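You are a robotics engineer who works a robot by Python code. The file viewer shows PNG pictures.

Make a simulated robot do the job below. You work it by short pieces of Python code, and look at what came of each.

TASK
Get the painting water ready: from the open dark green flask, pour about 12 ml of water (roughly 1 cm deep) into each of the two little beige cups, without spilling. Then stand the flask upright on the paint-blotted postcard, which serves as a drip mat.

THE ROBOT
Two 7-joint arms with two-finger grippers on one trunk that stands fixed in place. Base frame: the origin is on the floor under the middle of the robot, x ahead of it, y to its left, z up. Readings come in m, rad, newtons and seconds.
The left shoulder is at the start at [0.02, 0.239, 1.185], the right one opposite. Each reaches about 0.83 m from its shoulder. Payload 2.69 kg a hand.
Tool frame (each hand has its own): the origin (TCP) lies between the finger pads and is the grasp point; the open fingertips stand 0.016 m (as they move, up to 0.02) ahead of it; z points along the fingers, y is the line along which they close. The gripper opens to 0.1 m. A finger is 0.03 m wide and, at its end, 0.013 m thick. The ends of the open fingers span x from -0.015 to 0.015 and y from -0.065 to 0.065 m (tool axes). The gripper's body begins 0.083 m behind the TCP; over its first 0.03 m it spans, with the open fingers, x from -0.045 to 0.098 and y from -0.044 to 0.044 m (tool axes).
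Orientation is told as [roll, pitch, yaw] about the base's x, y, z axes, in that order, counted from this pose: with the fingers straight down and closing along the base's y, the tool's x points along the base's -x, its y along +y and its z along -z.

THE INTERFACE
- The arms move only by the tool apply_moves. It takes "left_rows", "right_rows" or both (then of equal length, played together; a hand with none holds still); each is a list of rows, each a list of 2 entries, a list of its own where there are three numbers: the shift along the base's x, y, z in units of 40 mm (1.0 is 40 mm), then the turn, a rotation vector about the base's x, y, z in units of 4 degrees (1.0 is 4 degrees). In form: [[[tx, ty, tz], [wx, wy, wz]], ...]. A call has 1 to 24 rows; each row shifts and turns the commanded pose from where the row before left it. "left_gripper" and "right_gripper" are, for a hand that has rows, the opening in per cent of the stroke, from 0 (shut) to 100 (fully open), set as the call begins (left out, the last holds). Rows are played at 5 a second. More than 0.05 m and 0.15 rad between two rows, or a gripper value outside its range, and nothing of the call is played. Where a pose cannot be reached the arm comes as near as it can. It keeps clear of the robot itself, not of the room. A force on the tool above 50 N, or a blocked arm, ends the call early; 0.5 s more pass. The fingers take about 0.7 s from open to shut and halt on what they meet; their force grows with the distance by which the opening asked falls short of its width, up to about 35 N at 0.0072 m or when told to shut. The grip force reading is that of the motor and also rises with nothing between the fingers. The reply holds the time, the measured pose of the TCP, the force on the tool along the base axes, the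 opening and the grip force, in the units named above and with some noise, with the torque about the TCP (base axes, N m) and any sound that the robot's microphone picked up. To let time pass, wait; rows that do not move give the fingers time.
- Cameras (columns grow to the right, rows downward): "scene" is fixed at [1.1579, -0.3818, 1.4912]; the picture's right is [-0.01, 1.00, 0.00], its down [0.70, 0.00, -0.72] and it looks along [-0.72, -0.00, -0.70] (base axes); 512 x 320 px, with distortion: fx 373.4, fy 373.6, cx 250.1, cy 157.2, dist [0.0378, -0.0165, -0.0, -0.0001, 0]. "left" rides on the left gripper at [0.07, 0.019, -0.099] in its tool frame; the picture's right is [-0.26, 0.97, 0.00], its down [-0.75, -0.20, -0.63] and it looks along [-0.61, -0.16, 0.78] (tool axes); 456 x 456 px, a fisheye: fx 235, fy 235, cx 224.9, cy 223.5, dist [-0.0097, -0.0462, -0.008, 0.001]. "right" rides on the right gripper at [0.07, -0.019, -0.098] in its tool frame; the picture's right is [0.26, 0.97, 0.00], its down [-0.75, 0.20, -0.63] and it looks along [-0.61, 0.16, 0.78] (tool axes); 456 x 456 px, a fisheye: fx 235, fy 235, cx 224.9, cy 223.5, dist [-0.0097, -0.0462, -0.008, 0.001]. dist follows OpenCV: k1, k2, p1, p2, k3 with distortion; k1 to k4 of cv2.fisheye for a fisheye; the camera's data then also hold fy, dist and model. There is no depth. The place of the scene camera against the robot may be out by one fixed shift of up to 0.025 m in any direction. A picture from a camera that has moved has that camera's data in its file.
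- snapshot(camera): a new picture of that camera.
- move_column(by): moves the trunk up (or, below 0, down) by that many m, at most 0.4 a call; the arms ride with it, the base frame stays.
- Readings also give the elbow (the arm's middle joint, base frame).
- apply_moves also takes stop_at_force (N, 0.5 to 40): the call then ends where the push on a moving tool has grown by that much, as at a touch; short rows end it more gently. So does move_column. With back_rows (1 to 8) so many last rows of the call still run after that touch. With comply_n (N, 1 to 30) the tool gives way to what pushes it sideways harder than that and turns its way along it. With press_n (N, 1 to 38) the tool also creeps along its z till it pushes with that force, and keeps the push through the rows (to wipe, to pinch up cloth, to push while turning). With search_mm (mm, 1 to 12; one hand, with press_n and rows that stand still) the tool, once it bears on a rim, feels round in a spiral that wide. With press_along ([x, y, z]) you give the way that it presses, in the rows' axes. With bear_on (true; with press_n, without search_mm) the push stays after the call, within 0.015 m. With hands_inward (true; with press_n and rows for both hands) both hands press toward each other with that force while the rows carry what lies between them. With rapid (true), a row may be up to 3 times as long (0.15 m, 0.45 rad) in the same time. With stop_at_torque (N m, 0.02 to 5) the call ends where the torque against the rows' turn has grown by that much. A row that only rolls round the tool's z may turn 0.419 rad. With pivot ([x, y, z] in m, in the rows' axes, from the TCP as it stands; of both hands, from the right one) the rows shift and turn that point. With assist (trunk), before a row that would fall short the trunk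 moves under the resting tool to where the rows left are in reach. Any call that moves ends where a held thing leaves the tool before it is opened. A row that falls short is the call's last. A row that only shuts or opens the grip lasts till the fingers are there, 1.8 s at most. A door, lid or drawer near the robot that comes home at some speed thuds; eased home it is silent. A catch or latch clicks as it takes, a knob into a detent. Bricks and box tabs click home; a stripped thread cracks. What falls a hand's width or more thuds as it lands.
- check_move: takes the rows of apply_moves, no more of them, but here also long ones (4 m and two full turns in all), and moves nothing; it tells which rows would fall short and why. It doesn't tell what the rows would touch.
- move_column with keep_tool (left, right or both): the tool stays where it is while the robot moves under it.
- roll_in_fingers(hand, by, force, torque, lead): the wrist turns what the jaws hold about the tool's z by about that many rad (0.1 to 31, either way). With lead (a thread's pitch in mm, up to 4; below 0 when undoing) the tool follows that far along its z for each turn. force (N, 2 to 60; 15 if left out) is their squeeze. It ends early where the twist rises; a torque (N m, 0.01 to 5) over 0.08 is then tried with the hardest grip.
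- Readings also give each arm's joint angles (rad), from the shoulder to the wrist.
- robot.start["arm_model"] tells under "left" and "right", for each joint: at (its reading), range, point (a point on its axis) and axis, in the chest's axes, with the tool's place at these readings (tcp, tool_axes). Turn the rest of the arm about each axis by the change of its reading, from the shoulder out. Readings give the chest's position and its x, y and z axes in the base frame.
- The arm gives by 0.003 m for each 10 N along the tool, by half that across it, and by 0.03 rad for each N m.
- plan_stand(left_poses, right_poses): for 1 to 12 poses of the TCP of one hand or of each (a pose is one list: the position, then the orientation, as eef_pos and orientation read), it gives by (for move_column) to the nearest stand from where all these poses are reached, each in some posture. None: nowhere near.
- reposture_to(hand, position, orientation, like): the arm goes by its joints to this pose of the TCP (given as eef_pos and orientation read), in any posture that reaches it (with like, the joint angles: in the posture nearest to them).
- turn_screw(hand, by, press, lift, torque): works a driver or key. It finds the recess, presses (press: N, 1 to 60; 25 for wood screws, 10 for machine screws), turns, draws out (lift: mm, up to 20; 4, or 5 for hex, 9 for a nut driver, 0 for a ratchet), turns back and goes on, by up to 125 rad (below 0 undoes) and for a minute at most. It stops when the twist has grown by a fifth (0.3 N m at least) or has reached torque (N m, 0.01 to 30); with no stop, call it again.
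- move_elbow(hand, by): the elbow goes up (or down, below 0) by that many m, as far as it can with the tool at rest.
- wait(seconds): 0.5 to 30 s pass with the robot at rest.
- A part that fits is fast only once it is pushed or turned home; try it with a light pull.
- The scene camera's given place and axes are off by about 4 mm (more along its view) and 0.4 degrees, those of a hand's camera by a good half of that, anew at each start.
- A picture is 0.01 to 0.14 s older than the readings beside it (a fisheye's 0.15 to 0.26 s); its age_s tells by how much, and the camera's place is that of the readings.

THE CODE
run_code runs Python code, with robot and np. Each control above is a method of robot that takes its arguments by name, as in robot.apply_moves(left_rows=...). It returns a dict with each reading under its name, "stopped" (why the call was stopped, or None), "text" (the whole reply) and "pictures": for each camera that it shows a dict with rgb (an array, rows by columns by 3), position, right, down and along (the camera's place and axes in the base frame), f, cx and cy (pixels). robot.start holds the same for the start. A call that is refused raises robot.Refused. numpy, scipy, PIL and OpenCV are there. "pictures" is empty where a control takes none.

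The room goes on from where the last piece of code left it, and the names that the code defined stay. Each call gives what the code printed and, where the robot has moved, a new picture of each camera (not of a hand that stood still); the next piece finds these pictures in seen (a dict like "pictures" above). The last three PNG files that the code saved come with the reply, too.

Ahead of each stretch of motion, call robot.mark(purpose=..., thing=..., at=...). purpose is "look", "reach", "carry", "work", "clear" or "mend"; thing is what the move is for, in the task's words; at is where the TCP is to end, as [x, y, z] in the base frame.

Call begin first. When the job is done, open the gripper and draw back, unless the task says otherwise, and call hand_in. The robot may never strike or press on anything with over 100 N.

Request:
begin()

```text
The code runs in /workdir/runs/start0.
clock: 0.0
left_eef_pos: [0.4243, -0.0716, 1.1141]
left_orientation: [0.002, 0.0, 0.0]
left_wrist_force: [-0.2, -0.9, 1.7]
left_wrist_torque: [0.03, -0.01, 0.0]
left_gripper_width: 0.0998
left_gripper_force: 0.1
left_joint angles: [2.051, 0.009, 1.412, 1.4, 2.054, 1.513, -1.803]
left_elbow: [0.3111, 0.2133, 1.3293]
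right_eef_pos: [0.2975, -0.3695, 1.0738]
right_orientation: [0.002, 0.015, 0.0]
right_wrist_force: [-0.6, -0.5, 0.2]
right_wrist_torque: [0.01, -0.01, 0.01]
right_gripper_width: 0.1001
right_gripper_force: 0.0
right_joint angles: [3.0, 0.075, -0.463, 2.307, -0.002, -0.674, -0.468]
right_elbow: [0.0924, -0.276, 1.4962]
trunk travel left (down, up): [-0.411, 0.279]
chest position: [0.0207, 0.0002, 1.185]
chest axes: [[0.9999, 0.0003, -0.0172], [-0.0003, 1.0, 0.0001], [0.0172, 0.0, 0.9999]]
at 0 s; pictures: scene, right, left
```

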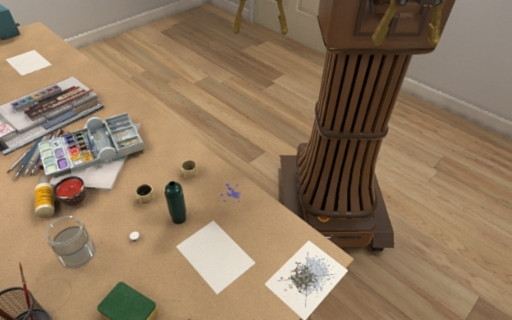

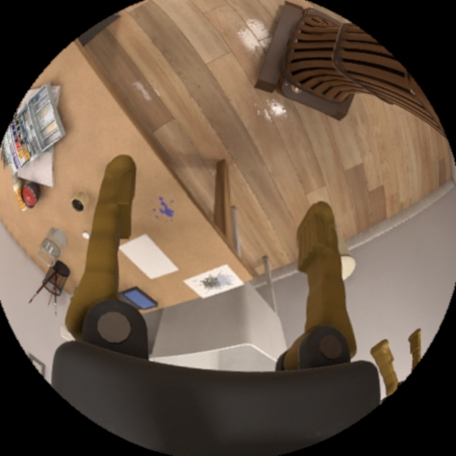

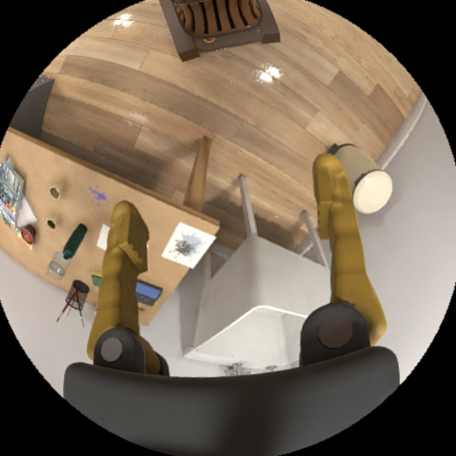

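```python
import cv2, json
from PIL import Image
print(robot.start.keys())
for k,p in robot.start['pictures'].items():
    print(k,{a:(b if a!='rgb' else b.shape) for a,b in p.items()})
print(robot.start['arm_model'])
P0=robot.start['pictures']
def crop(p,box,s,name):
    im=Image.fromarray(p['rgb']).crop(box)
    im=im.resize((im.width*s,im.height*s),Image.BICUBIC); im.save(name)
crop(P0['scene'],(100,130,280,260),6,'a.png')
crop(P0['scene'],(0,0,512,320),3,'b.png')
crop(P0['left'],(0,140,230,330),5,'c.png')
```

```text
dict_keys(['stopped', 'text', 'clock', 'left_eef_pos', 'left_orientation', 'left_wrist_force', 'left_wrist_torque', 'left_gripper_width', 'left_gripper_force', 'left_joint angles', 'left_elbow', 'right_eef_pos', 'right_orientation', 'right_wrist_force', 'right_wrist_torque', 'right_gripper_width', 'right_gripper_force', 'right_joint angles', 'right_elbow', 'trunk travel left (down, up)', 'chest position', 'chest axes', 'pictures', 'arm_model'])
scene {'position': array([ 1.1579, -0.3818,  1.4912]), 'right': array([-0.0056,  1.    ,  0.    ]), 'down': array([ 0.698 ,  0.0039, -0.7161]), 'along': array([-0.716, -0.004, -0.698]), 'f': 373.4, 'cx': 250.1, 'cy': 157.2, 'fy': 373.6, 'dist': array([ 0.0378, -0.0165, -0.    , -0.0001,  0.    ]), 'model': 'radial', 'age_s': 0.035, 'rgb': (320, 512, 3)}
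right {'position': array([ 0.2286, -0.3892,  1.1736]), 'right': array([-0.2602,  0.9655,  0.0076]), 'down': array([0.7598, 0.1998, 0.6186]), 'along': array([ 0.5959,  0.1668, -0.7856]), 'f': 235.0, 'cx': 224.9, 'cy': 223.5, 'fy': 235.0, 'dist': array([-0.0097, -0.0462, -0.008 ,  0.001 ]), 'model': 'fisheye', 'age_s': 0.22, 'rgb': (456, 456, 3)}
left {'position': array([ 0.3552, -0.0512,  1.2135]), 'right': array([2.574e-01, 9.663e-01, 2.000e-04]), 'down': array([ 0.7512, -0.2002,  0.629 ]), 'along': array([ 0.6078, -0.1617, -0.7774]), 'f': 235.0, 'cx': 224.9, 'cy': 223.5, 'fy': 235.0, 'dist': array([-0.0097, -0.0462, -0.008 ,  0.001 ]), 'model': 'fisheye', 'age_s': 0.241, 'rgb': (456, 456, 3)}
{'left': {'at': [2.05076, 0.00925, 1.41197, 1.40028, 2.05355, 1.51233, -1.80205], 'range': [[-1.15192, 2.96706], [-0.40143, 2.56563], [-2.56563, 2.56563], [0.03491, 2.51327], [-2.86234, 2.86234], [-2.00713, 2.00713], [-3.00197, 3.00197]], 'point': [[-0.0004, 0.1699, 0.0004], [-0.0004, 0.2389, 0.0004], [0.0846, 0.2398, 0.0465], [0.2854, 0.2126, 0.1502], [0.3326, 0.1254, 0.1598], [0.3794, -0.0712, 0.1494], [0.3813, -0.0712, 0.0944]], 'axis': [[0.0, -1.0, 0.0001], [-0.4769, 0.0, 0.8789], [-0.8789, -0.0092, -0.4769], [0.4697, 0.1581, -0.8686], [-0.2313, 0.9715, 0.0517], [0.9727, 0.2298, 0.0333], [-0.0339, -0.0012, 0.9994]], 'slides': [False, False, False, False, False, False, False], 'tcp': [0.3864, -0.071, -0.0555], 'tool_axes': [[-0.9994, -0.0006, -0.0339], [-0.0006, 1.0, 0.0012], [0.0339, 0.0012, -0.9994]]}, 'right': {'at': [3.00022, 0.0754, -0.46269, 2.3075, -0.00087, -0.6737, -0.46757], 'range': [[-1.15192, 2.96706], [-0.40143, 2.56563], [-2.56563, 2.56563], [0.03491, 2.51327], [-2.86234, 2.86234], [-2.00713, 2.00713], [-3.00197, 3.00197]], 'point': [[-0.0004, -0.1697, 0.0004], [-0.0004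, -0.2387, 0.0004], [0.0115, -0.246, 0.0961], [0.0655, -0.2762, 0.3152], [0.1402, -0.3133, 0.2605], [0.2559, -0.3697, 0.1044], [0.257, -0.3696, 0.0494]], 'axis': [[0.0, -1.0, 0.0001], [0.9923, 0.0, -0.1238], [0.1235, -0.0753, 0.9895], [0.4513, 0.8923, 0.0116], [0.5717, -0.2791, -0.7715], [-0.4506, -0.8926, -0.011], [0.0191, 0.0027, -0.9998]], 'slides': [False, False, False, False, False, False, False], 'tcp': [0.2598, -0.3692, -0.1006], 'tool_axes': [[-0.9998, 0.0001, -0.0191], [0.0, 1.0, 0.0027], [0.0191, 0.0027, -0.9998]]}}
at 0 s; pictures: a.png, b.png, c.png
```

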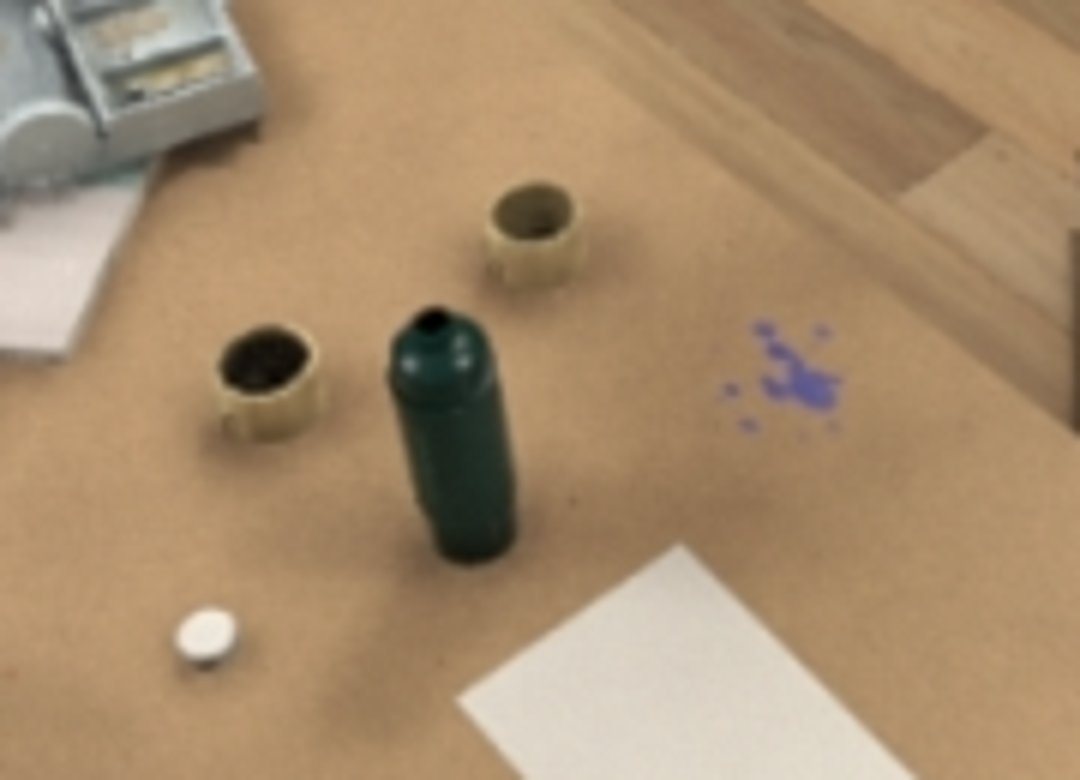

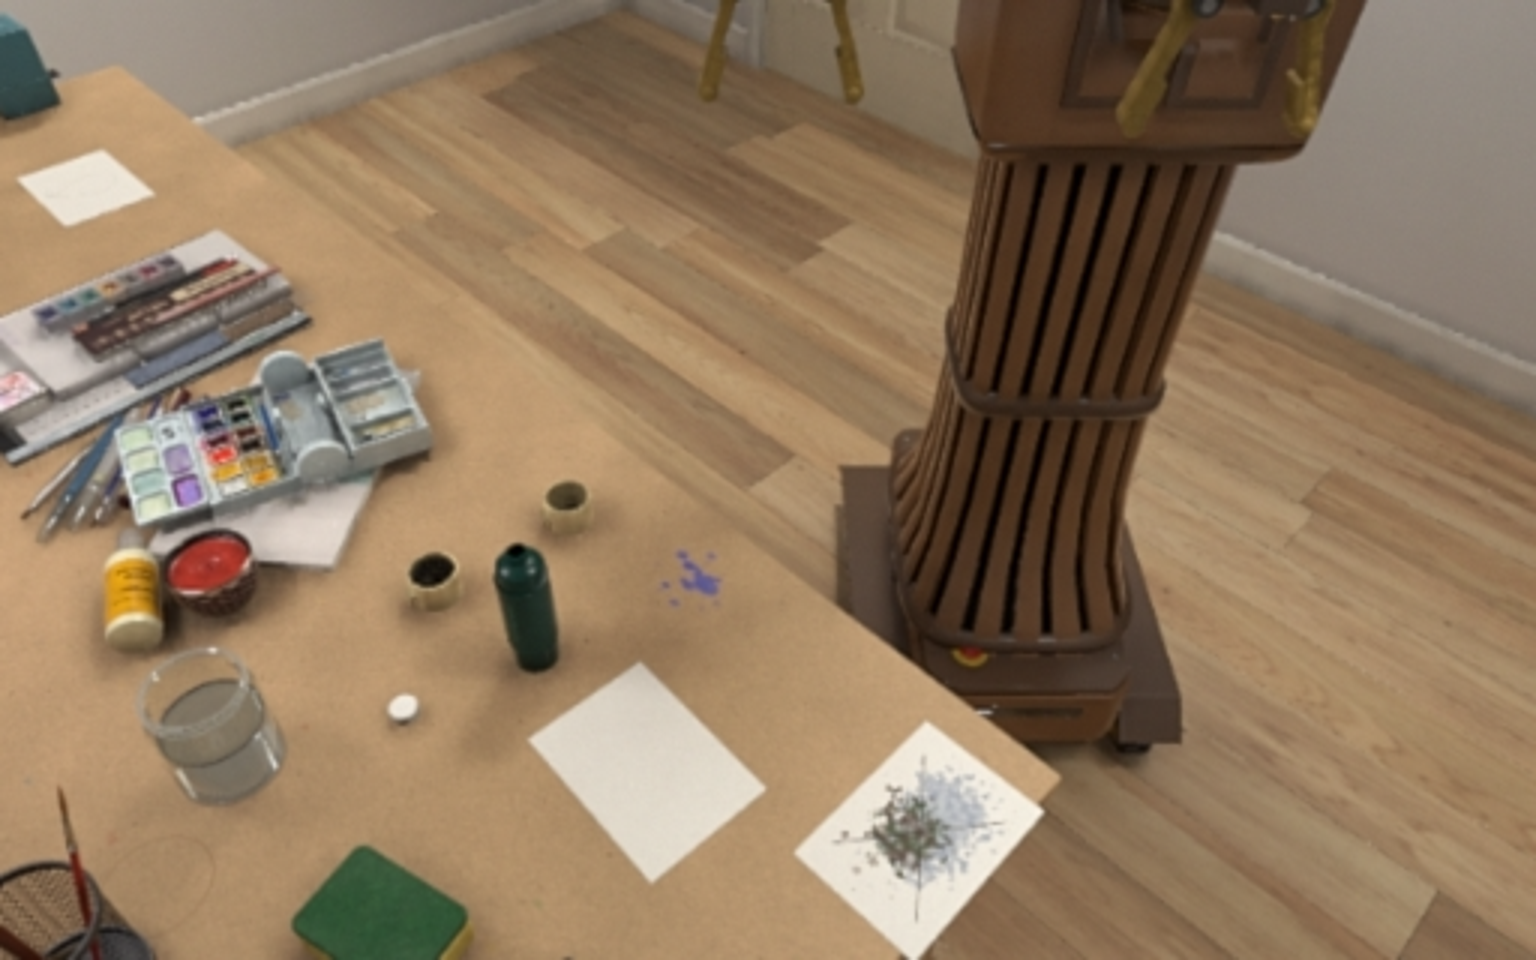

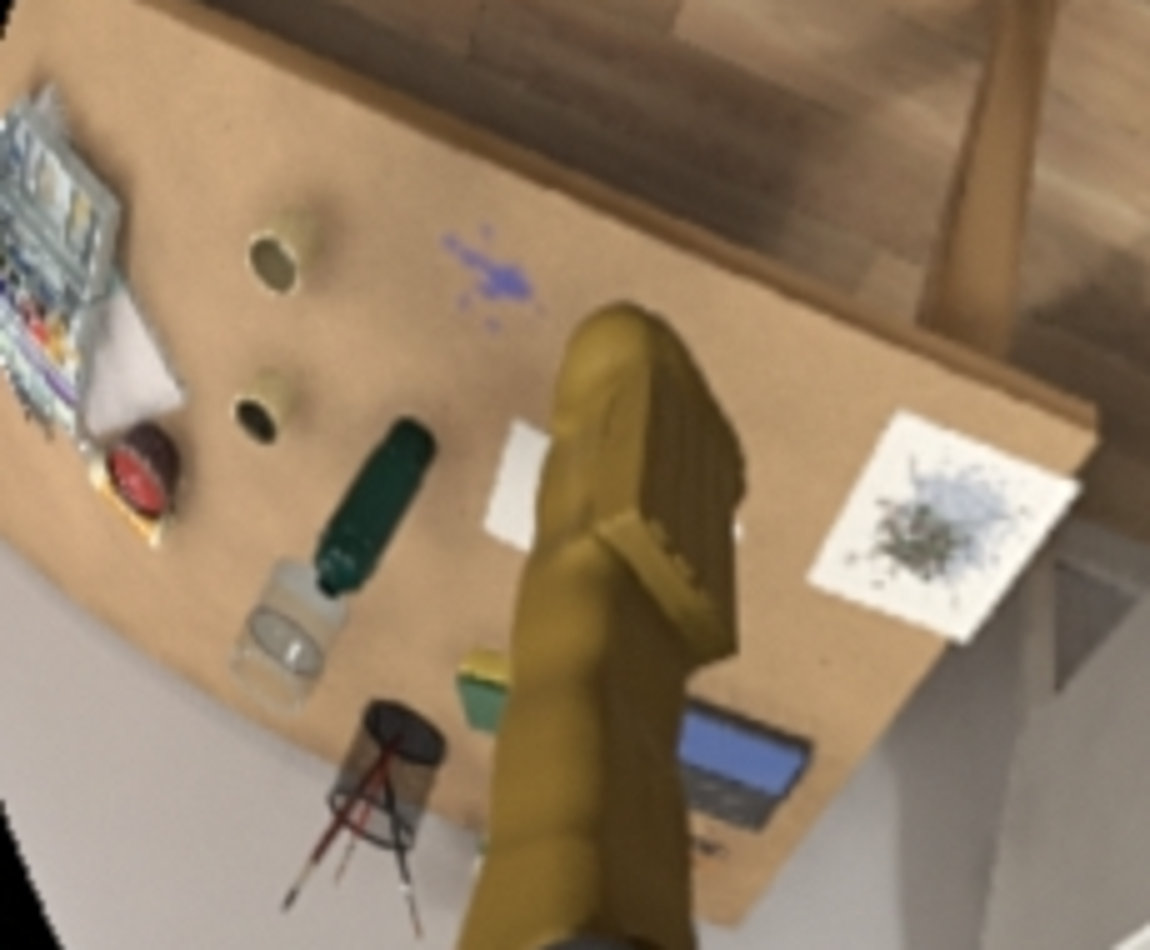

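```python
from scipy.spatial.transform import Rotation as Rot
def KD(p):
    return np.array([[p['f'],0,p['cx']],[0,p['fy'],p['cy']],[0,0,1.]]),np.array(p['dist'],float)
def Rc(p): return np.array([p['right'],p['down'],p['along']]).T
def ray(p,u,v):
    K,D=KD(p)
    if p['model']=='fisheye':
        x=(u-p['cx'])/p['f']; y=(v-p['cy'])/p['fy']; td=np.hypot(x,y); t=td
        for _ in range(50):
            f=t*(1+D[0]*t**2+D[1]*t**4+D[2]*t**6+D[3]*t**8)-td
            t-=f/(1+3*D[0]*t**2+5*D[1]*t**4+7*D[2]*t**6+9*D[3]*t**8)
        d=np.array([np.sin(t)*x/max(td,1e-9),np.sin(t)*y/max(td,1e-9),np.cos(t)])
    else:
        q=cv2.undistortPoints(np.array([[[u,v]]],float),K,D)[0,0]; d=np.array([q[0],q[1],1.])
    d=Rc(p)@d; return d/np.linalg.norm(d)
def proj(p,X):
    X=np.atleast_2d(X).astype(float); K,D=KD(p)
    c=(X-p['position'])@Rc(p)
    if p['model']=='fisheye':
        r=np.hypot(c[:,0],c[:,1]); t=np.arctan2(r,c[:,2]); td=t*(1+D[0]*t**2+D[1]*t**4+D[2]*t**6+D[3]*t**8)
        return np.c_[p['cx']+p['f']*td*c[:,0]/r,p['cy']+p['fy']*td*c[:,1]/r]
    return cv2.projectPoints(c,np.zeros(3),np.zeros(3),K,D)[0][:,0]
def onz(p,u,v,z):
    d=ray(p,u,v); return p['position']+d*(z-p['position'][2])/d[2]
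def tri(obs):
    A=np.zeros((3,3));b=np.zeros(3)
    for p,u,v in obs:
        d=ray(p,u,v);M=np.eye(3)-np.outer(d,d);A+=M;b+=M@p['position']
    X=np.linalg.solve(A,b)
    return X,[round(float(np.linalg.norm(np.cross(X-p['position'],ray(p,u,v)))),4) for p,u,v in obs]
def un(x,y,box,s): return (box[0]+(x+.5)/s-.5, box[1]+(y+.5)/s-.5)
np.set_printoptions(precision=4,suppress=True,linewidth=150)
A=lambda x,y:(P0['scene'],*un(x,y,(100,130),6))
B=lambda x,y:(P0['scene'],*un(x,y,(0,0),3))
C=lambda x,y:(P0['left'],*un(x,y,(0,140),5))
for n,o in dict(pc1=[B(927,721),C(899,410)],pc2=[B(1043,812),C(1080,485)],pc3=[B(795,853),C(807,578)],pc4=[B(914,962),C(965,643)],corner=[B(1061,778),C(1098,436)],
  blot=[A(815,390),C(507,285)],paper1=[A(681,543),C(519,420)],paper2=[A(457,698),C(484,526)],cupA=[A(534,211),C(274,262)],cupB=[A(266,360),C(256,420)],mouth=[A(433,319),C(328,585)]).items():
    print(n,*tri(o))
crop(P0['right'],(20,160,270,330),5,'a.png')
```

```text
pc1 [ 0.6759 -0.2524  0.759 ] [0.0019, 0.0019]
pc2 [ 0.7495 -0.1786  0.7572] [0.0027, 0.0027]
pc3 [ 0.7809 -0.3553  0.7554] [0.0021, 0.0021]
pc4 [ 0.8553 -0.2816  0.7577] [0.0034, 0.0034]
corner [ 0.7212 -0.1604  0.7556] [0.0031, 0.0031]
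blot [ 0.5448 -0.4229  0.7613] [0.0005, 0.0005]
paper1 [ 0.6242 -0.4718  0.759 ] [0.0019, 0.0019]
paper2 [ 0.6926 -0.5518  0.7557] [0.001, 0.001]
cupA [ 0.4702 -0.5454  0.7887] [0.0033, 0.0033]
cupB [ 0.5547 -0.6454  0.7873] [0.0028, 0.0028]
mouth [ 0.6152 -0.554   0.881 ] [0.0024, 0.0024]
at 0 s; pictures: a.png
```

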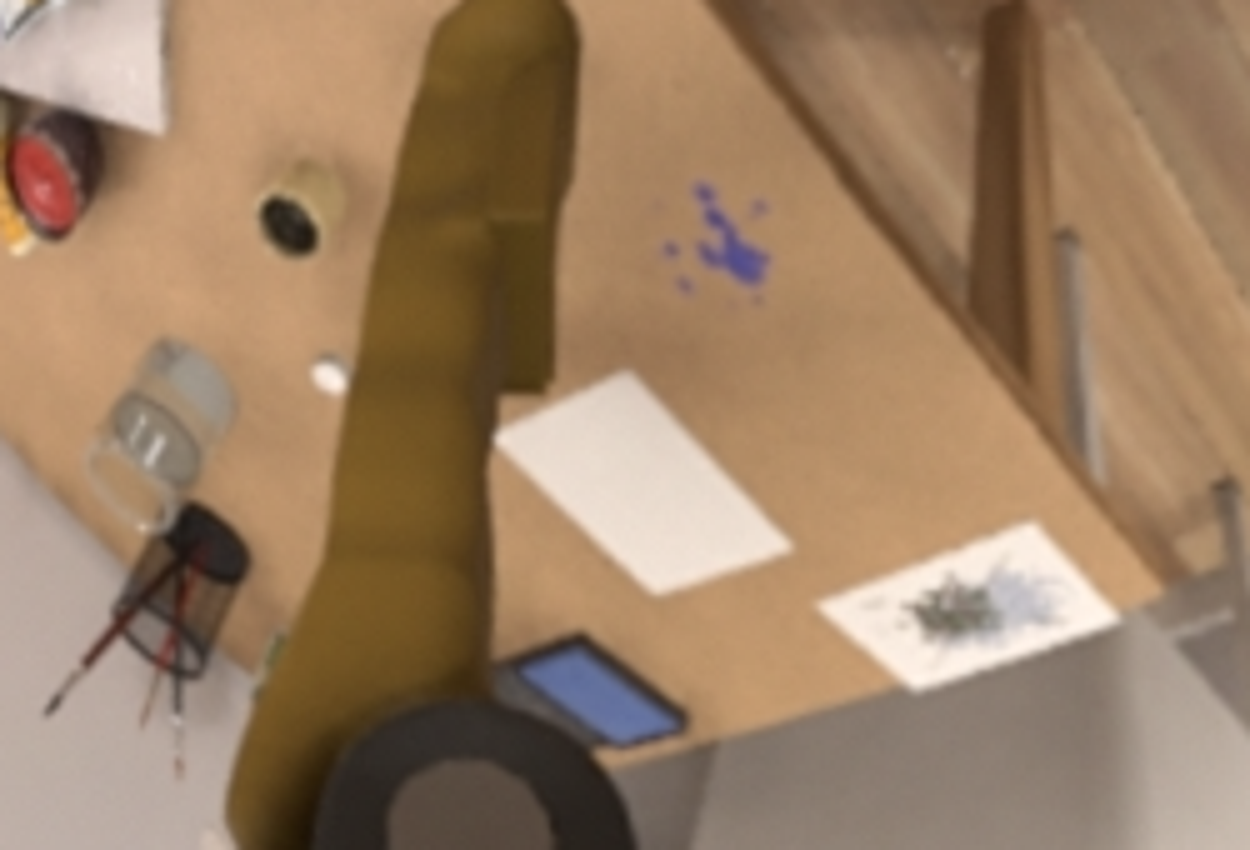

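```python
from scipy.optimize import least_squares
def avg(cam,n=8):
    L=[robot.snapshot(camera=cam)['pictures'][cam] for _ in range(n)]
    p=dict(L[-1]); p['rgbf']=np.mean([l['rgb'].astype(float) for l in L],0); p['rgb']=p['rgbf'].round().astype(np.uint8)
    for k in ['position','right','down','along']: p[k]=np.mean([l[k] for l in L],0)
    return p
D_=lambda x,y:(P0['right'],*un(x,y,(20,160),5))
F=dict(pc1=[B(927,721),C(899,410),D_(1034,521)],pc2=[B(1043,812),C(1080,485),D_(1121,620)],pc3=[B(795,853),C(807,578),D_(816,604)],pc4=[B(914,962),C(965,643),D_(917,693)],corner=[B(1061,778),C(1098,436),D_(1165,592)],
  blot=[A(815,390),C(507,285),D_(744,262)],dot1=[A(750,426),C(492,326),D_(686,287)],dot2=[A(823,332),C(487,232),D_(760,207)],dot3=[A(764,329),C(451,241),D_(703,191)],
  paper1=[A(681,543),C(519,420),D_(629,369)],paper2=[A(457,698),C(484,526),D_(494,437)],paper3=[B(767,789),D_(795,548)],paper4=[B(652,883),D_(660,597)],cupB=[A(266,360),C(256,420),D_(289,226)],cupA=[A(534,211),C(274,262)],mouth=[A(433,319),C(328,585)],cap=[A(206,634),D_(328,376)])
def adj(p,dx,w):
    q=dict(p); R=Rot.from_rotvec(w).as_matrix(); q['position']=p['position']+dx
    for k in ['right','down','along']: q[k]=R@p[k]
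    return q
names=list(F); cams=[P0['scene'],P0['left'],P0['right']]
flat=[n for n in names if n not in('cupA','cupB','mouth','cap')]
def res(x):
    cs=[adj(c,x[6*i:6*i+3],x[6*i+3:6*i+6]) for i,c in enumerate(cams)]
    r=list(x[0:3]/.013)+list(x[3:6]/.005)+list(x[6:9]/.002)+list(x[9:12]/.004)+list(x[12:15]/.002)+list(x[15:18]/.004)
    for j,n in enumerate(names):
        X=x[19+3*j:22+3*j]
        for p,u,v in F[n]:
            i=[k for k in range(3) if cams[k] is p][0]
            r+=list((proj(cs[i],X)[0]-[u,v])/.4)
        if n in flat: r.append((X[2]-x[18])/.0005)
    return np.array(r)
x0=np.r_[np.zeros(18),.757,np.concatenate([tri(F[n])[0] for n in names])]
s=least_squares(res,x0); print(s.cost,s.x[:19])
for j,n in enumerate(names): print(n,s.x[19+3*j:22+3*j])
print(np.sqrt(np.diag(np.linalg.inv(s.jac.T@s.jac)))[:22])
S0=avg('scene'); L0=avg('left')
crop(S0,(125,150,215,230),12,'a.png'); crop(L0,(35,175,105,270),12,'b.png')
print(robot.snapshot(camera='scene')['text'])
```

```text
17.221870856048863 [ 0.001  -0.009  -0.0134  0.0044 -0.0029  0.0009  0.0007 -0.     -0.0006  0.001  -0.001   0.0011 -0.0007  0.0002  0.0009  0.0034  0.0008  0.0001
  0.7491]
pc1 [ 0.6828 -0.2575  0.7492]
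pc2 [ 0.7563 -0.1832  0.749 ]
pc3 [ 0.7886 -0.3606  0.7489]
pc4 [ 0.8623 -0.286   0.7495]
corner [ 0.7278 -0.1651  0.7485]
blot [ 0.5506 -0.4296  0.7492]
dot1 [ 0.5708 -0.455   0.7492]
dot2 [ 0.5191 -0.4261  0.7492]
dot3 [ 0.5169 -0.4518  0.749 ]
paper1 [ 0.6305 -0.4788  0.7491]
paper2 [ 0.7004 -0.5564  0.749 ]
paper3 [ 0.7406 -0.3795  0.749 ]
paper4 [ 0.8113 -0.4564  0.7491]
cupB [ 0.5612 -0.6514  0.7781]
cupA [ 0.4754 -0.5529  0.7777]
mouth [ 0.6225 -0.5606  0.8729]
cap [ 0.6776 -0.6539  0.756 ]
[0.0081 0.0044 0.0039 0.0039 0.0039 0.0031 0.0017 0.0019 0.0017 0.0029 0.003  0.0029 0.0017 0.0019 0.0017 0.0028 0.0029 0.0028 0.0045 0.004  0.0021
 0.0045]
taken
at 0 s; pictures: a.png, b.png
```

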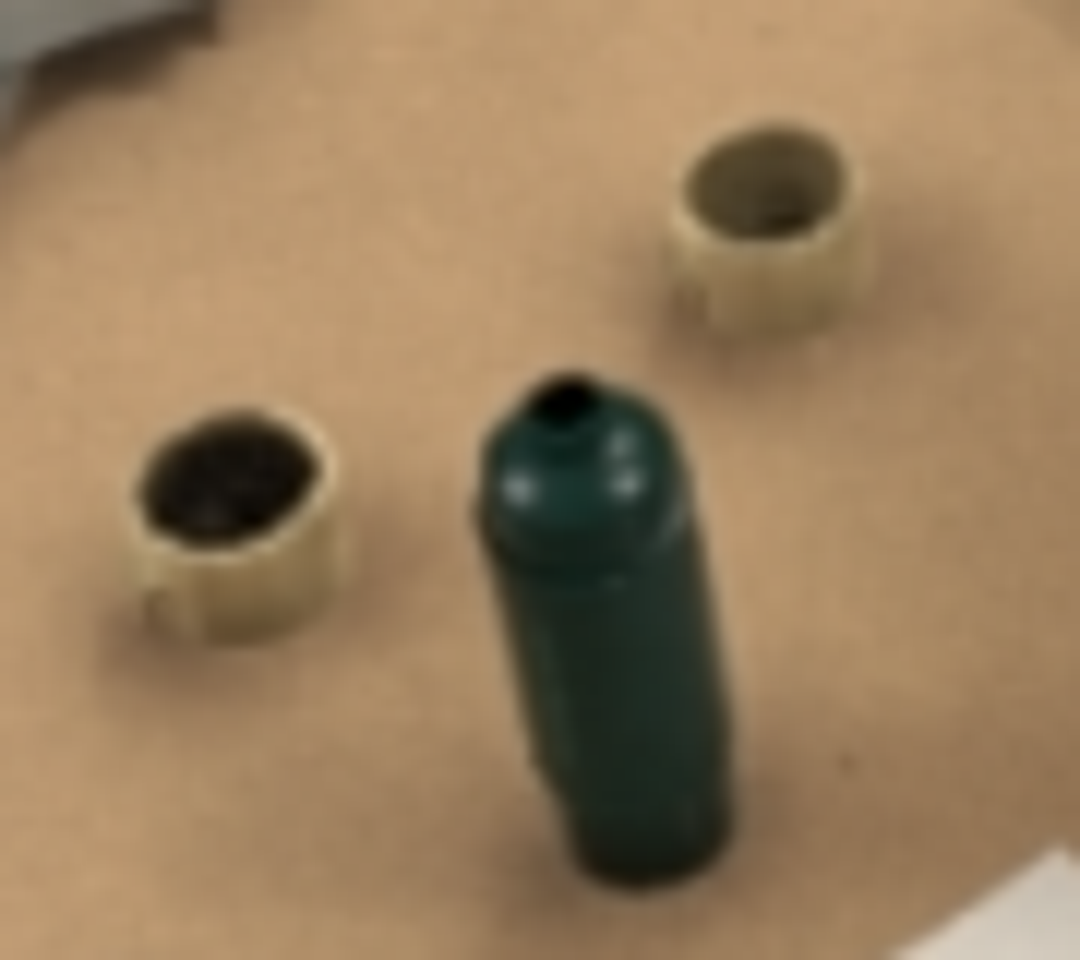

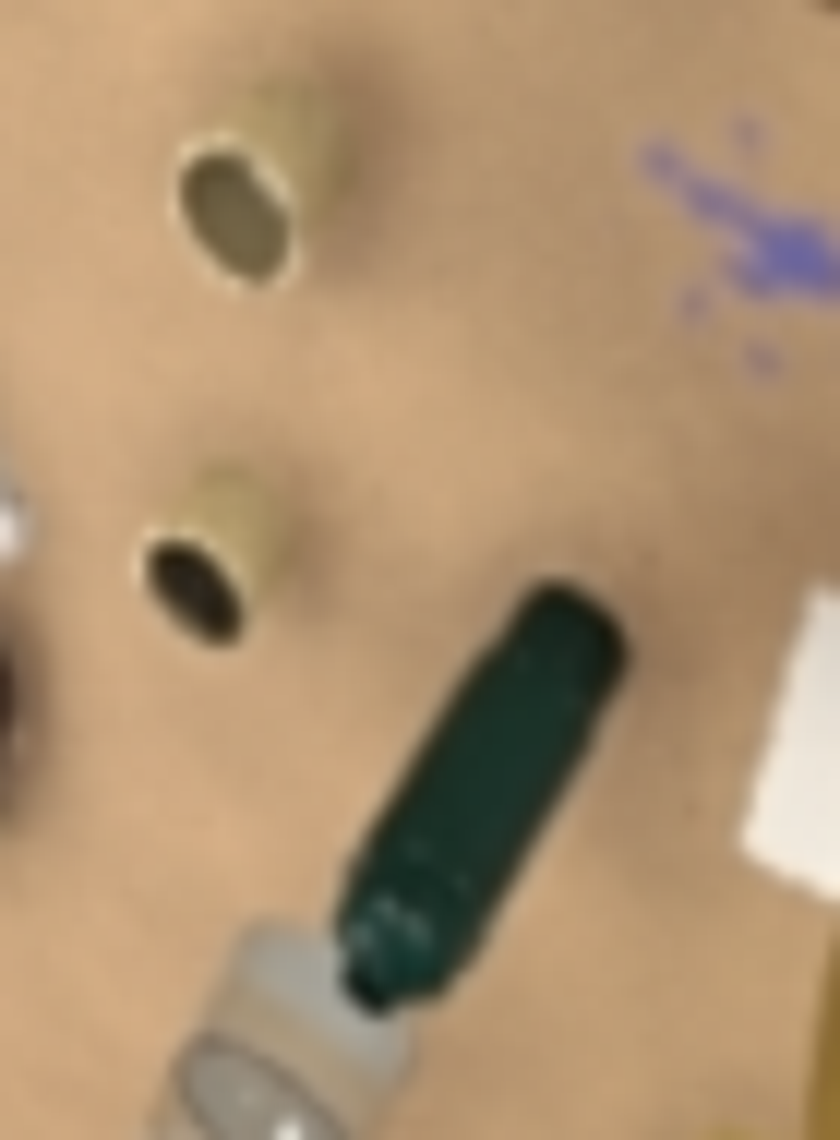

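```python
import time
AM=robot.start['arm_model']['right']
def fk(q,chest=np.array([0.0207,0.0002,1.185]),CA=np.array(robot.start['chest axes']).T,full=False):
    R=np.eye(3);t=np.zeros(3);pts=[]
    for i in range(7):
        p=np.array(AM['point'][i]);pts.append(R@p+t)
        Ri=Rot.from_rotvec(np.array(AM['axis'][i])*(q[i]-AM['at'][i])).as_matrix()
        t=R@(p-Ri@p)+t;R=R@Ri
    X=chest+CA@(R@np.array(AM['tcp'])+t); RR=CA@R@np.array(AM['tool_axes']).T
    return (X,RR,[chest+CA@p for p in pts]) if full else (X,RR)
q0=np.array(robot.start['right_joint angles']); print(fk(q0))
R00=np.diag([-1.,1,-1])
def R_of(o): return Rot.from_euler('xyz',o).as_matrix()@R00
def o_of(R): return Rot.from_matrix(R@R00.T).as_euler('xyz')
def Rgrasp(psi,al):
    psi,al=np.radians([psi,al]); f=np.array([np.cos(psi),np.sin(psi),0]);a=np.array([0,0,1.])
    x=np.cos(al)*a+np.sin(al)*f; z=-np.sin(al)*a+np.cos(al)*f
    return np.array([x,np.cross(z,x),z]).T
def Rpour(paz,phi,th,al):
    p=np.array([np.cos(np.radians(paz)),np.sin(np.radians(paz)),0]); n=np.cross([0,0,1.],p)
    return Rot.from_rotvec(n*np.radians(th)).as_matrix()@Rgrasp(paz+phi,al)
lo,hi=np.array(AM['range']).T
def track(q,poses,chz):
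    out=[]
    for (X,R),cz in zip(poses,chz):
        ch=np.array([0.0207,0.0002,cz])
        def r(qq):
            x,rr=fk(qq,ch); return np.r_[(x-X)*100,Rot.from_matrix(rr@R.T).as_rotvec()*30,(qq-q)*.3]
        s=least_squares(r,np.clip(q,lo+1e-3,hi-1e-3),bounds=(lo,hi)); q=s.x; out.append((q,np.linalg.norm(s.fun[:6]),fk(q,ch,full=True)[2][3]))
    return out
al=20
G=np.array([0.6225,-0.5606,0.812]); PC=np.array([0.770,-0.274,0.812]); cA=np.array([0.4754,-0.5529,0.778]); cB=np.array([0.5612,-0.6514,0.778])
ax_t=np.array([np.cos(np.radians(al)),0,-np.sin(np.radians(al))])
poses=[list(G)+list(o_of(Rgrasp(-25,al))),list(PC)+list(o_of(Rgrasp(0,al)))]
for c in (cA,cB):
  for th in (65,100):
    R=Rpour(-110,50,th,al); X=c+[0,0,0.03]-R@ax_t*0.062; poses.append(list(X)+list(o_of(R)))
print(np.array(poses))
print(robot.plan_stand(right_poses=[[float(v) for v in p] for p in poses])['text'])
for sgn in (1,-1):
    Rg=Rgrasp(-25,al); Xp=G-0.10*Rg[:,2]+[0,0,0.03]
    X0=np.array(robot.start['right_eef_pos']); N=20; L=[]
    for k in range(1,N+1):
        u=k/N; yaw=180+u*((155) if sgn>0 else -205)
        L.append((X0+(Xp-X0)*u,Rgrasp(yaw,90+(al-90)*u)))
    o=track(q0,L,[1.185-0.1]*N)
    print(sgn)
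    for a in o[::3]+o[-1:]: print(a[0],round(a[1],3),a[2])
```

```text
(array([ 0.2789, -0.3692,  1.08  ]), array([[-1.    , -0.0013,  0.0015],
       [-0.0013,  1.    ,  0.0015],
       [-0.0015,  0.0016, -1.    ]]))
[[ 0.6225 -0.5606  0.812   0.      1.2217  2.7053]
 [ 0.77   -0.274   0.812   0.      1.2217  3.1416]
 [ 0.4946 -0.5001  0.7818 -0.7871  0.1992  1.4923]
 [ 0.4963 -0.4955  0.8188 -0.9535 -0.3895  1.5089]
 [ 0.5804 -0.5986  0.7818 -0.7871  0.1992  1.4923]
 [ 0.5821 -0.594   0.8188 -0.9535 -0.3895  1.5089]]
by: -0.3
1
[ 2.9671 -0.102  -0.5425  2.0282  0.1585 -1.069  -0.7442] 0.005 [ 0.1012 -0.2209  1.3985]
[ 2.7745 -0.0265 -0.4576  1.859  -0.0225 -1.0995 -0.9649] 0.0 [ 0.1609 -0.243   1.3771]
[ 2.6159 -0.0357 -0.3938  1.7674 -0.2189 -1.0267 -1.1634] 0.0 [ 0.2059 -0.2383  1.3508]
[ 2.4975 -0.101  -0.3815  1.7823 -0.4352 -0.8006 -1.2951] 0.001 [ 0.2356 -0.2169  1.3264]
[ 2.3527 -0.2449 -0.4969  1.8768 -0.6695 -0.381  -1.2944] 0.002 [ 0.2631 -0.174   1.2898]
[ 2.0855 -0.3809 -0.7454  1.9647  0.075   0.2574 -2.1225] 0.001 [ 0.2981 -0.1372  1.2176]
[ 1.8908 -0.2127 -0.8078  1.9181 -0.0333  0.8577 -2.2131] 0.001 [ 0.3303 -0.1913  1.1666]
[ 1.8182 -0.1326 -0.8287  1.8511 -0.0764  1.0352 -2.2369] 0.001 [ 0.3379 -0.2175  1.1451]
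-1
[ 2.9671 -0.09   -0.5463  2.0227  0.1651 -1.0787 -0.4381] 0.003 [ 0.1012 -0.2248  1.3987]
[ 2.6824 -0.017  -0.6539  1.7791  0.3208 -1.2674 -0.0546] 0.001 [ 0.1844 -0.251   1.3643]
[ 2.4946  0.1449 -0.7218  1.5676  0.5296 -1.4198  0.3204] 0.001 [ 0.2287 -0.3044  1.3244]
[ 2.4124  0.3053 -0.7433  1.4979  0.8016 -1.4036  0.644 ] 0.0 [ 0.2375 -0.3545  1.2958]
[ 2.4164  0.4177 -0.7204  1.6096  1.1483 -1.1813  0.8024] 0.001 [ 0.2272 -0.3871  1.2853]
[ 2.4299  0.5009 -0.6089  1.8054  1.7385 -0.8748  0.6162] 0.003 [ 0.2182 -0.4082  1.2776]
[ 2.2156  0.3745 -0.4594  1.8885  2.7152 -0.9503  0.2851] 0.003 [ 0.2723 -0.3686  1.2417]
[ 2.1975  0.4902 -0.3451  1.834   2.8623 -0.9453  0.1243] 2.545 [ 0.2633 -0.3991  1.2269]
at 0 s; pictures: scene
```

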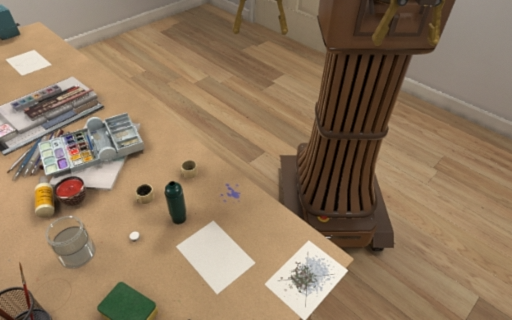

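```python
fl=lambda p:[float(v) for v in p]
for p in poses: print(np.array(p),robot.plan_stand(right_poses=[fl(p)])['text'])
for al_ in (20,30,40):
  for ps in (-15,0,15):
    print(al_,ps,robot.plan_stand(right_poses=[fl(list(PC)+list(o_of(Rgrasp(ps,al_))))])['text'],robot.plan_stand(right_poses=[fl(list(G)+list(o_of(Rgrasp(ps-25,al_))))])['text'])
```

```text
[ 0.6225 -0.5606  0.812   0.      1.2217  2.7053] by: -0.2
[ 0.77   -0.274   0.812   0.      1.2217  3.1416] by: -0.3
[ 0.4946 -0.5001  0.7818 -0.7871  0.1992  1.4923] by: 0.0
[ 0.4963 -0.4955  0.8188 -0.9535 -0.3895  1.5089] by: 0.0
[ 0.5804 -0.5986  0.7818 -0.7871  0.1992  1.4923] by: -0.2
[ 0.5821 -0.594   0.8188 -0.9535 -0.3895  1.5089] by: -0.2
20 -15 by: -0.3 by: -0.3
20 0 by: -0.3 by: -0.2
20 15 by: -0.3 by: -0.3
30 -15 by: -0.2 by: -0.2
30 0 by: -0.2 by: -0.2
30 15 by: -0.2 by: -0.2
40 -15 by: None by: -0.2
40 0 by: None by: -0.2
40 15 by: None by: -0.2
at 0 s; pictures: scene
```

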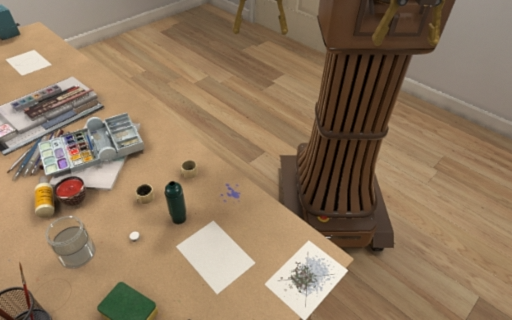

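```python
al=28; psi=-25
Rg=Rgrasp(psi,al); Xp=G-0.125*Rg[:,2]+[0,0,0.005]
def pose(r): return np.array(r['right_eef_pos']),R_of(r['right_orientation'])
X0,R0=pose(robot.start)
camT=dict(pos=R0.T@(P0['right']['position']-X0),R=R0.T@Rc(P0['right']))
def vcam(X,R):
    p=dict(P0['right']); p['position']=X+R@camT['pos']; M=R@camT['R']; p['right'],p['down'],p['along']=M.T; return p
print(proj(vcam(Xp,Rg),[cA,cB,G,G+[0,0,.062],G-[0,0,.062]]))
def rows_from(X,R,L):
    rows=[]
    for x,r in L:
        rows.append([fl((x-X)/0.04),fl(np.degrees(Rot.from_matrix(r@R.T).as_rotvec())/4)]); X,R=x,r
    return rows
def show(r):
    print(r['stopped'],{k.replace('right_',''):r[k] for k in r if k.startswith('right_') or k in('clock','chest position')})
robot.mark(purpose='reach',thing='dark green flask',at=fl(G))
r=robot.move_column(by=-0.2); print(r['text'])
X0,R0=pose(r)
def ease(N,ramp=3):
    w=np.minimum(np.minimum(np.arange(1,N+1),np.arange(N,0,-1))/ramp,1); return np.cumsum(w)/w.sum()
rv=Rot.from_matrix(Rg@R0.T).as_rotvec(); print(rv,np.linalg.norm(rv))
L=[(X0+(Xp-X0)*u,Rot.from_rotvec(rv*u).as_matrix()@R0) for u in ease(24)]
o=track(np.array(r['right_joint angles']),L,[r['chest position'][2]]*24)
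for a,l in list(zip(o,L))[2::3]: print(a[0],round(a[1],3),a[2],l[1][:,2])
print(robot.check_move(right_rows=rows_from(X0,R0,L))['text'])
```

```text
[[255.0688 294.0386]
 [303.8312 196.0957]
 [223.8582 141.0345]
 [241.2817  93.7061]
 [212.2443 174.3713]]
clock: 2.9
left_eef_pos: [0.4252, -0.0711, 0.9155]
left_orientation: [0.002, 0.001, 0.002]
left_wrist_force: [-0.6, 0.0, -0.3]
left_wrist_torque: [0.02, 0.02, 0.03]
left_gripper_width: 0.0998
left_gripper_force: 0.0
left_joint angles: [2.049, 0.009, 1.412, 1.389, 2.054, 1.517, -1.812]
left_elbow: [0.3069, 0.2105, 1.1269]
right_eef_pos: [0.2968, -0.3681, 0.8751]
right_orientation: [0.002, 0.015, 0.0]
right_wrist_force: [-0.3, -0.3, -0.2]
right_wrist_torque: [-0.01, 0.0, 0.03]
right_gripper_width: 0.1001
right_gripper_force: 0.1
right_joint angles: [2.995, 0.077, -0.456, 2.299, 0.0, -0.677, -0.461]
right_elbow: [0.0939, -0.2746, 1.2974]
trunk travel left (down, up): [-0.211, 0.479]
chest position: [0.0174, 0.0004, 0.9847]
chest axes: [[0.9999, 0.0002, -0.0172], [-0.0002, 1.0, 0.0001], [0.0172, -0.0001, 0.9999]]
[-1.3992  0.3077  2.3681] 2.7677258304072287
[ 2.8726  0.0323 -0.3925  2.189  -0.0948 -0.6717 -0.5272] 0.0 [ 0.1322 -0.2602  1.2882] [-0.0291 -0.1301 -0.9911]
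[ 2.7868 -0.0454 -0.3635  2.1359 -0.2609 -0.5941 -0.6504] 0.0 [ 0.1583 -0.2344  1.278 ] [ 0.0035 -0.3214 -0.9469]
[ 2.7059 -0.1304 -0.3769  2.1182 -0.438  -0.452  -0.7654] 0.0 [ 0.1808 -0.2074  1.2646] [ 0.0959 -0.4807 -0.8716]
[ 2.6046 -0.2385 -0.456   2.1242 -0.6177 -0.229  -0.8614] 0.001 [ 0.205  -0.175   1.2434] [ 0.2352 -0.5856 -0.7757]
[ 2.423  -0.3924 -0.655   2.1335 -0.7228  0.1089 -0.9732] 0.002 [ 0.2386 -0.1318  1.1992] [ 0.4017 -0.6214 -0.6727]
[ 2.2682 -0.4014 -0.8034  2.1196 -0.4854  0.4233 -1.4699] 0.001 [ 0.2674 -0.1321  1.1654] [ 0.5719 -0.583  -0.5771]
[ 2.1144 -0.3424 -0.9515  2.0542 -0.5031  0.7372 -1.7238] 0.001 [ 0.2961 -0.1529  1.1318] [ 0.722  -0.4757 -0.5023]
[ 2.0371 -0.2637 -1.0244  1.9709 -0.543   0.9168 -1.8882] 0.0 [ 0.3112 -0.1788  1.1144] [ 0.8002 -0.3731 -0.4695]
right hand would fall short: row 14 (row 14: the arm would meet the robot's body; short by 0.004 m and 0.035 rad; another posture of the arm reaches the last pose; with assist the robot looks for a place from which the rows are in reach)
at 3 s; pictures: scene, right, left
```

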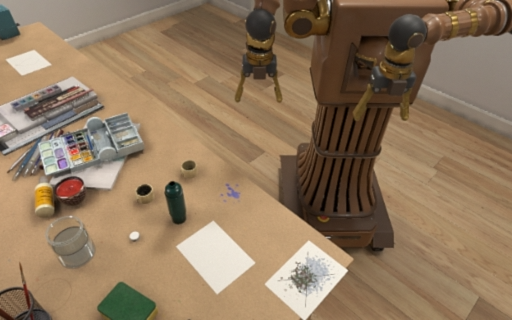

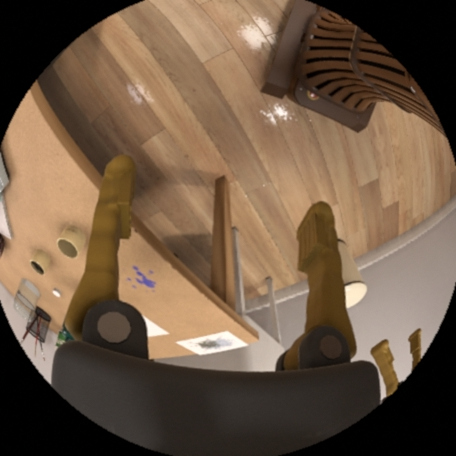

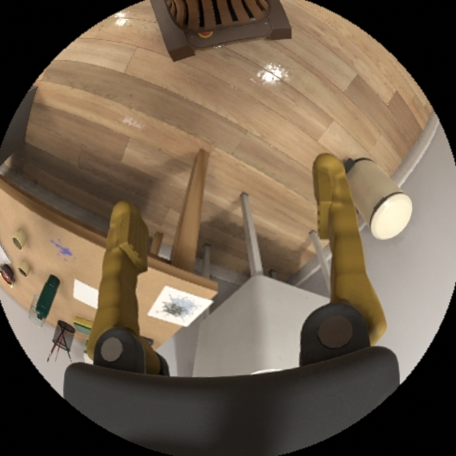

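```python
S1=avg('scene');R1=avg('right');L1=avg('left')
def mk(pw):
    return [(X0+(Xp-X0)*u,Rgrasp(180+155*u,90.8+(al-90.8)*u**pw)) for u in ease(24)]
def Rp(c,paz,phi,th,h=0.035):
    R=Rpour(paz,phi,th,al); return (c+[0,0,h]-R@np.array([np.cos(np.radians(al)),0,-np.sin(np.radians(al))])*0.062,R)
for pw in (1,1.5,2):
    L=mk(pw); rows=rows_from(X0,R0,L)
    print(pw,max(np.linalg.norm(a[1]) for a in rows)*np.radians(4),robot.check_move(right_rows=rows)['text'])
    o=track(np.array(r['right_joint angles']),L,[.985]*24); print(o[-1])
L=mk(1.5)[3::4]+[(G,Rg),(G+[0,0,.04],Rg),Rp(cB,-110,50,70),Rp(cB,-110,50,105),Rp(cB,-110,50,70,.05),Rp(cA,-110,50,70,.05),Rp(cA,-110,50,105),Rp(cA,-110,50,70,.05),(PC+[0,0,.03],Rgrasp(0,al)),(PC,Rgrasp(0,al))]
print(robot.check_move(right_rows=rows_from(X0,R0,L))['text'])
for a in track(np.array(r['right_joint angles']),[(x-[.015,0,-.008],R) for x,R in L],[.985]*24): print(a)
crop(R1,(10,210,170,330),7,'a.png'); crop(L1,(0,215,110,330),9,'b.png'); crop(S1,(220,0,430,130),6,'c.png')
```

```text
1 0.13266406995586966 every row is in reach
(array([ 2.0159, -0.2753, -1.0466,  1.9708, -0.5435,  0.9298, -1.8622]), np.float64(0.0004148255732817819), array([ 0.3131, -0.1754,  1.1087]))
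1.5 0.1425411302878116 every row is in reach
(array([ 2.6931,  0.746 , -0.1749,  1.9707, -2.8623, -0.6198, -0.7741]), np.float64(0.0018486725909716642), array([ 0.1478, -0.4611,  1.183 ]))
2 0.1540478225169471 every row is in reach
(array([ 2.1064, -0.2186, -0.9469,  1.9708, -0.5334,  0.8722, -1.9849]), np.float64(0.0006351068427456266), array([ 0.3043, -0.192 ,  1.1339]))
every row is in reach
(array([ 2.9313,  0.1745, -0.4028,  2.1437, -0.1496, -0.7702, -0.6893]), np.float64(0.0015882460766219835), array([ 0.1128, -0.3059,  1.2883]))
(array([ 2.7956,  0.2221, -0.3096,  1.9418, -0.3438, -0.8946, -0.9962]), np.float64(0.0022108494399296573), array([ 0.1528, -0.3183,  1.2699]))
(array([ 2.6946,  0.1889, -0.2511,  1.8502, -0.5781, -0.8643, -1.2684]), np.float64(0.00117963135976304), array([ 0.1825, -0.3063,  1.2574]))
(array([ 2.6467,  0.0947, -0.2974,  1.9104, -0.9001, -0.573 , -1.4049]), np.float64(0.0026735912632621286), array([ 0.1973, -0.2776,  1.2538]))
(array([ 2.3799, -0.2623, -0.7301,  2.0313, -0.7153,  0.2749, -1.7418]), np.float64(0.012192745856062146), array([ 0.2547, -0.1739,  1.1993]))
(array([ 2.2173, -0.1635, -0.8741,  2.0242, -0.5365,  0.8486, -2.1146]), np.float64(0.005274694810884578), array([ 0.2887, -0.2084,  1.1642]))
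(array([ 1.9537,  0.0252, -0.8161,  1.5017, -0.5059,  0.6393, -2.04  ]), np.float64(0.003944555584197072), array([ 0.3264, -0.2681,  1.0869]))
(array([ 2.0558,  0.0242, -0.8154,  1.5225, -0.6183,  0.5975, -1.9925]), np.float64(0.0014634637107770996), array([ 0.3145, -0.2678,  1.1176]))
(array([ 1.9736,  0.3182, -0.8674,  1.2528, -1.3256,  0.9364, -0.2457]), np.float64(0.018057302046283193), array([ 0.3031, -0.3608,  1.0852]))
(array([ 1.9713,  0.5834, -0.7228,  1.0277, -1.3524,  1.2834,  0.1021]), np.float64(0.00511860966195109), array([ 0.2669, -0.4324,  1.0657]))
(array([ 1.9838,  0.2952, -0.9124,  1.2577, -1.3262,  0.9686, -0.2113]), np.float64(0.004414075123337842), array([ 0.304 , -0.3547,  1.09  ]))
(array([ 2.1546,  0.0266, -0.9126,  1.9084, -1.093 ,  1.0632, -0.5919]), np.float64(0.005945145835773686), array([ 0.2987, -0.2704,  1.1477]))
(array([ 2.2152,  0.3483, -0.8263,  1.7669, -1.2406,  1.3893, -0.3158]), np.float64(0.0029093645428670744), array([ 0.2688, -0.369 ,  1.147 ]))
(array([ 2.1288,  0.0071, -0.9377,  1.9086, -1.0794,  1.094 , -0.5737]), np.float64(0.003033691375780703), array([ 0.303 , -0.2646,  1.1412]))
(array([ 1.7782, -0.4014, -1.0078,  1.1255, -0.7878,  0.5699, -1.429 ]), np.float64(0.011001546063134708), array([ 0.3236, -0.1355,  1.0332]))
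(array([ 1.7149, -0.3958, -1.0187,  1.1049, -0.6973,  0.5587, -1.4937]), np.float64(0.001404978107239873), array([ 0.3266, -0.1374,  1.0142]))
at 3 s; pictures: scene, a.png, b.png, c.png
```

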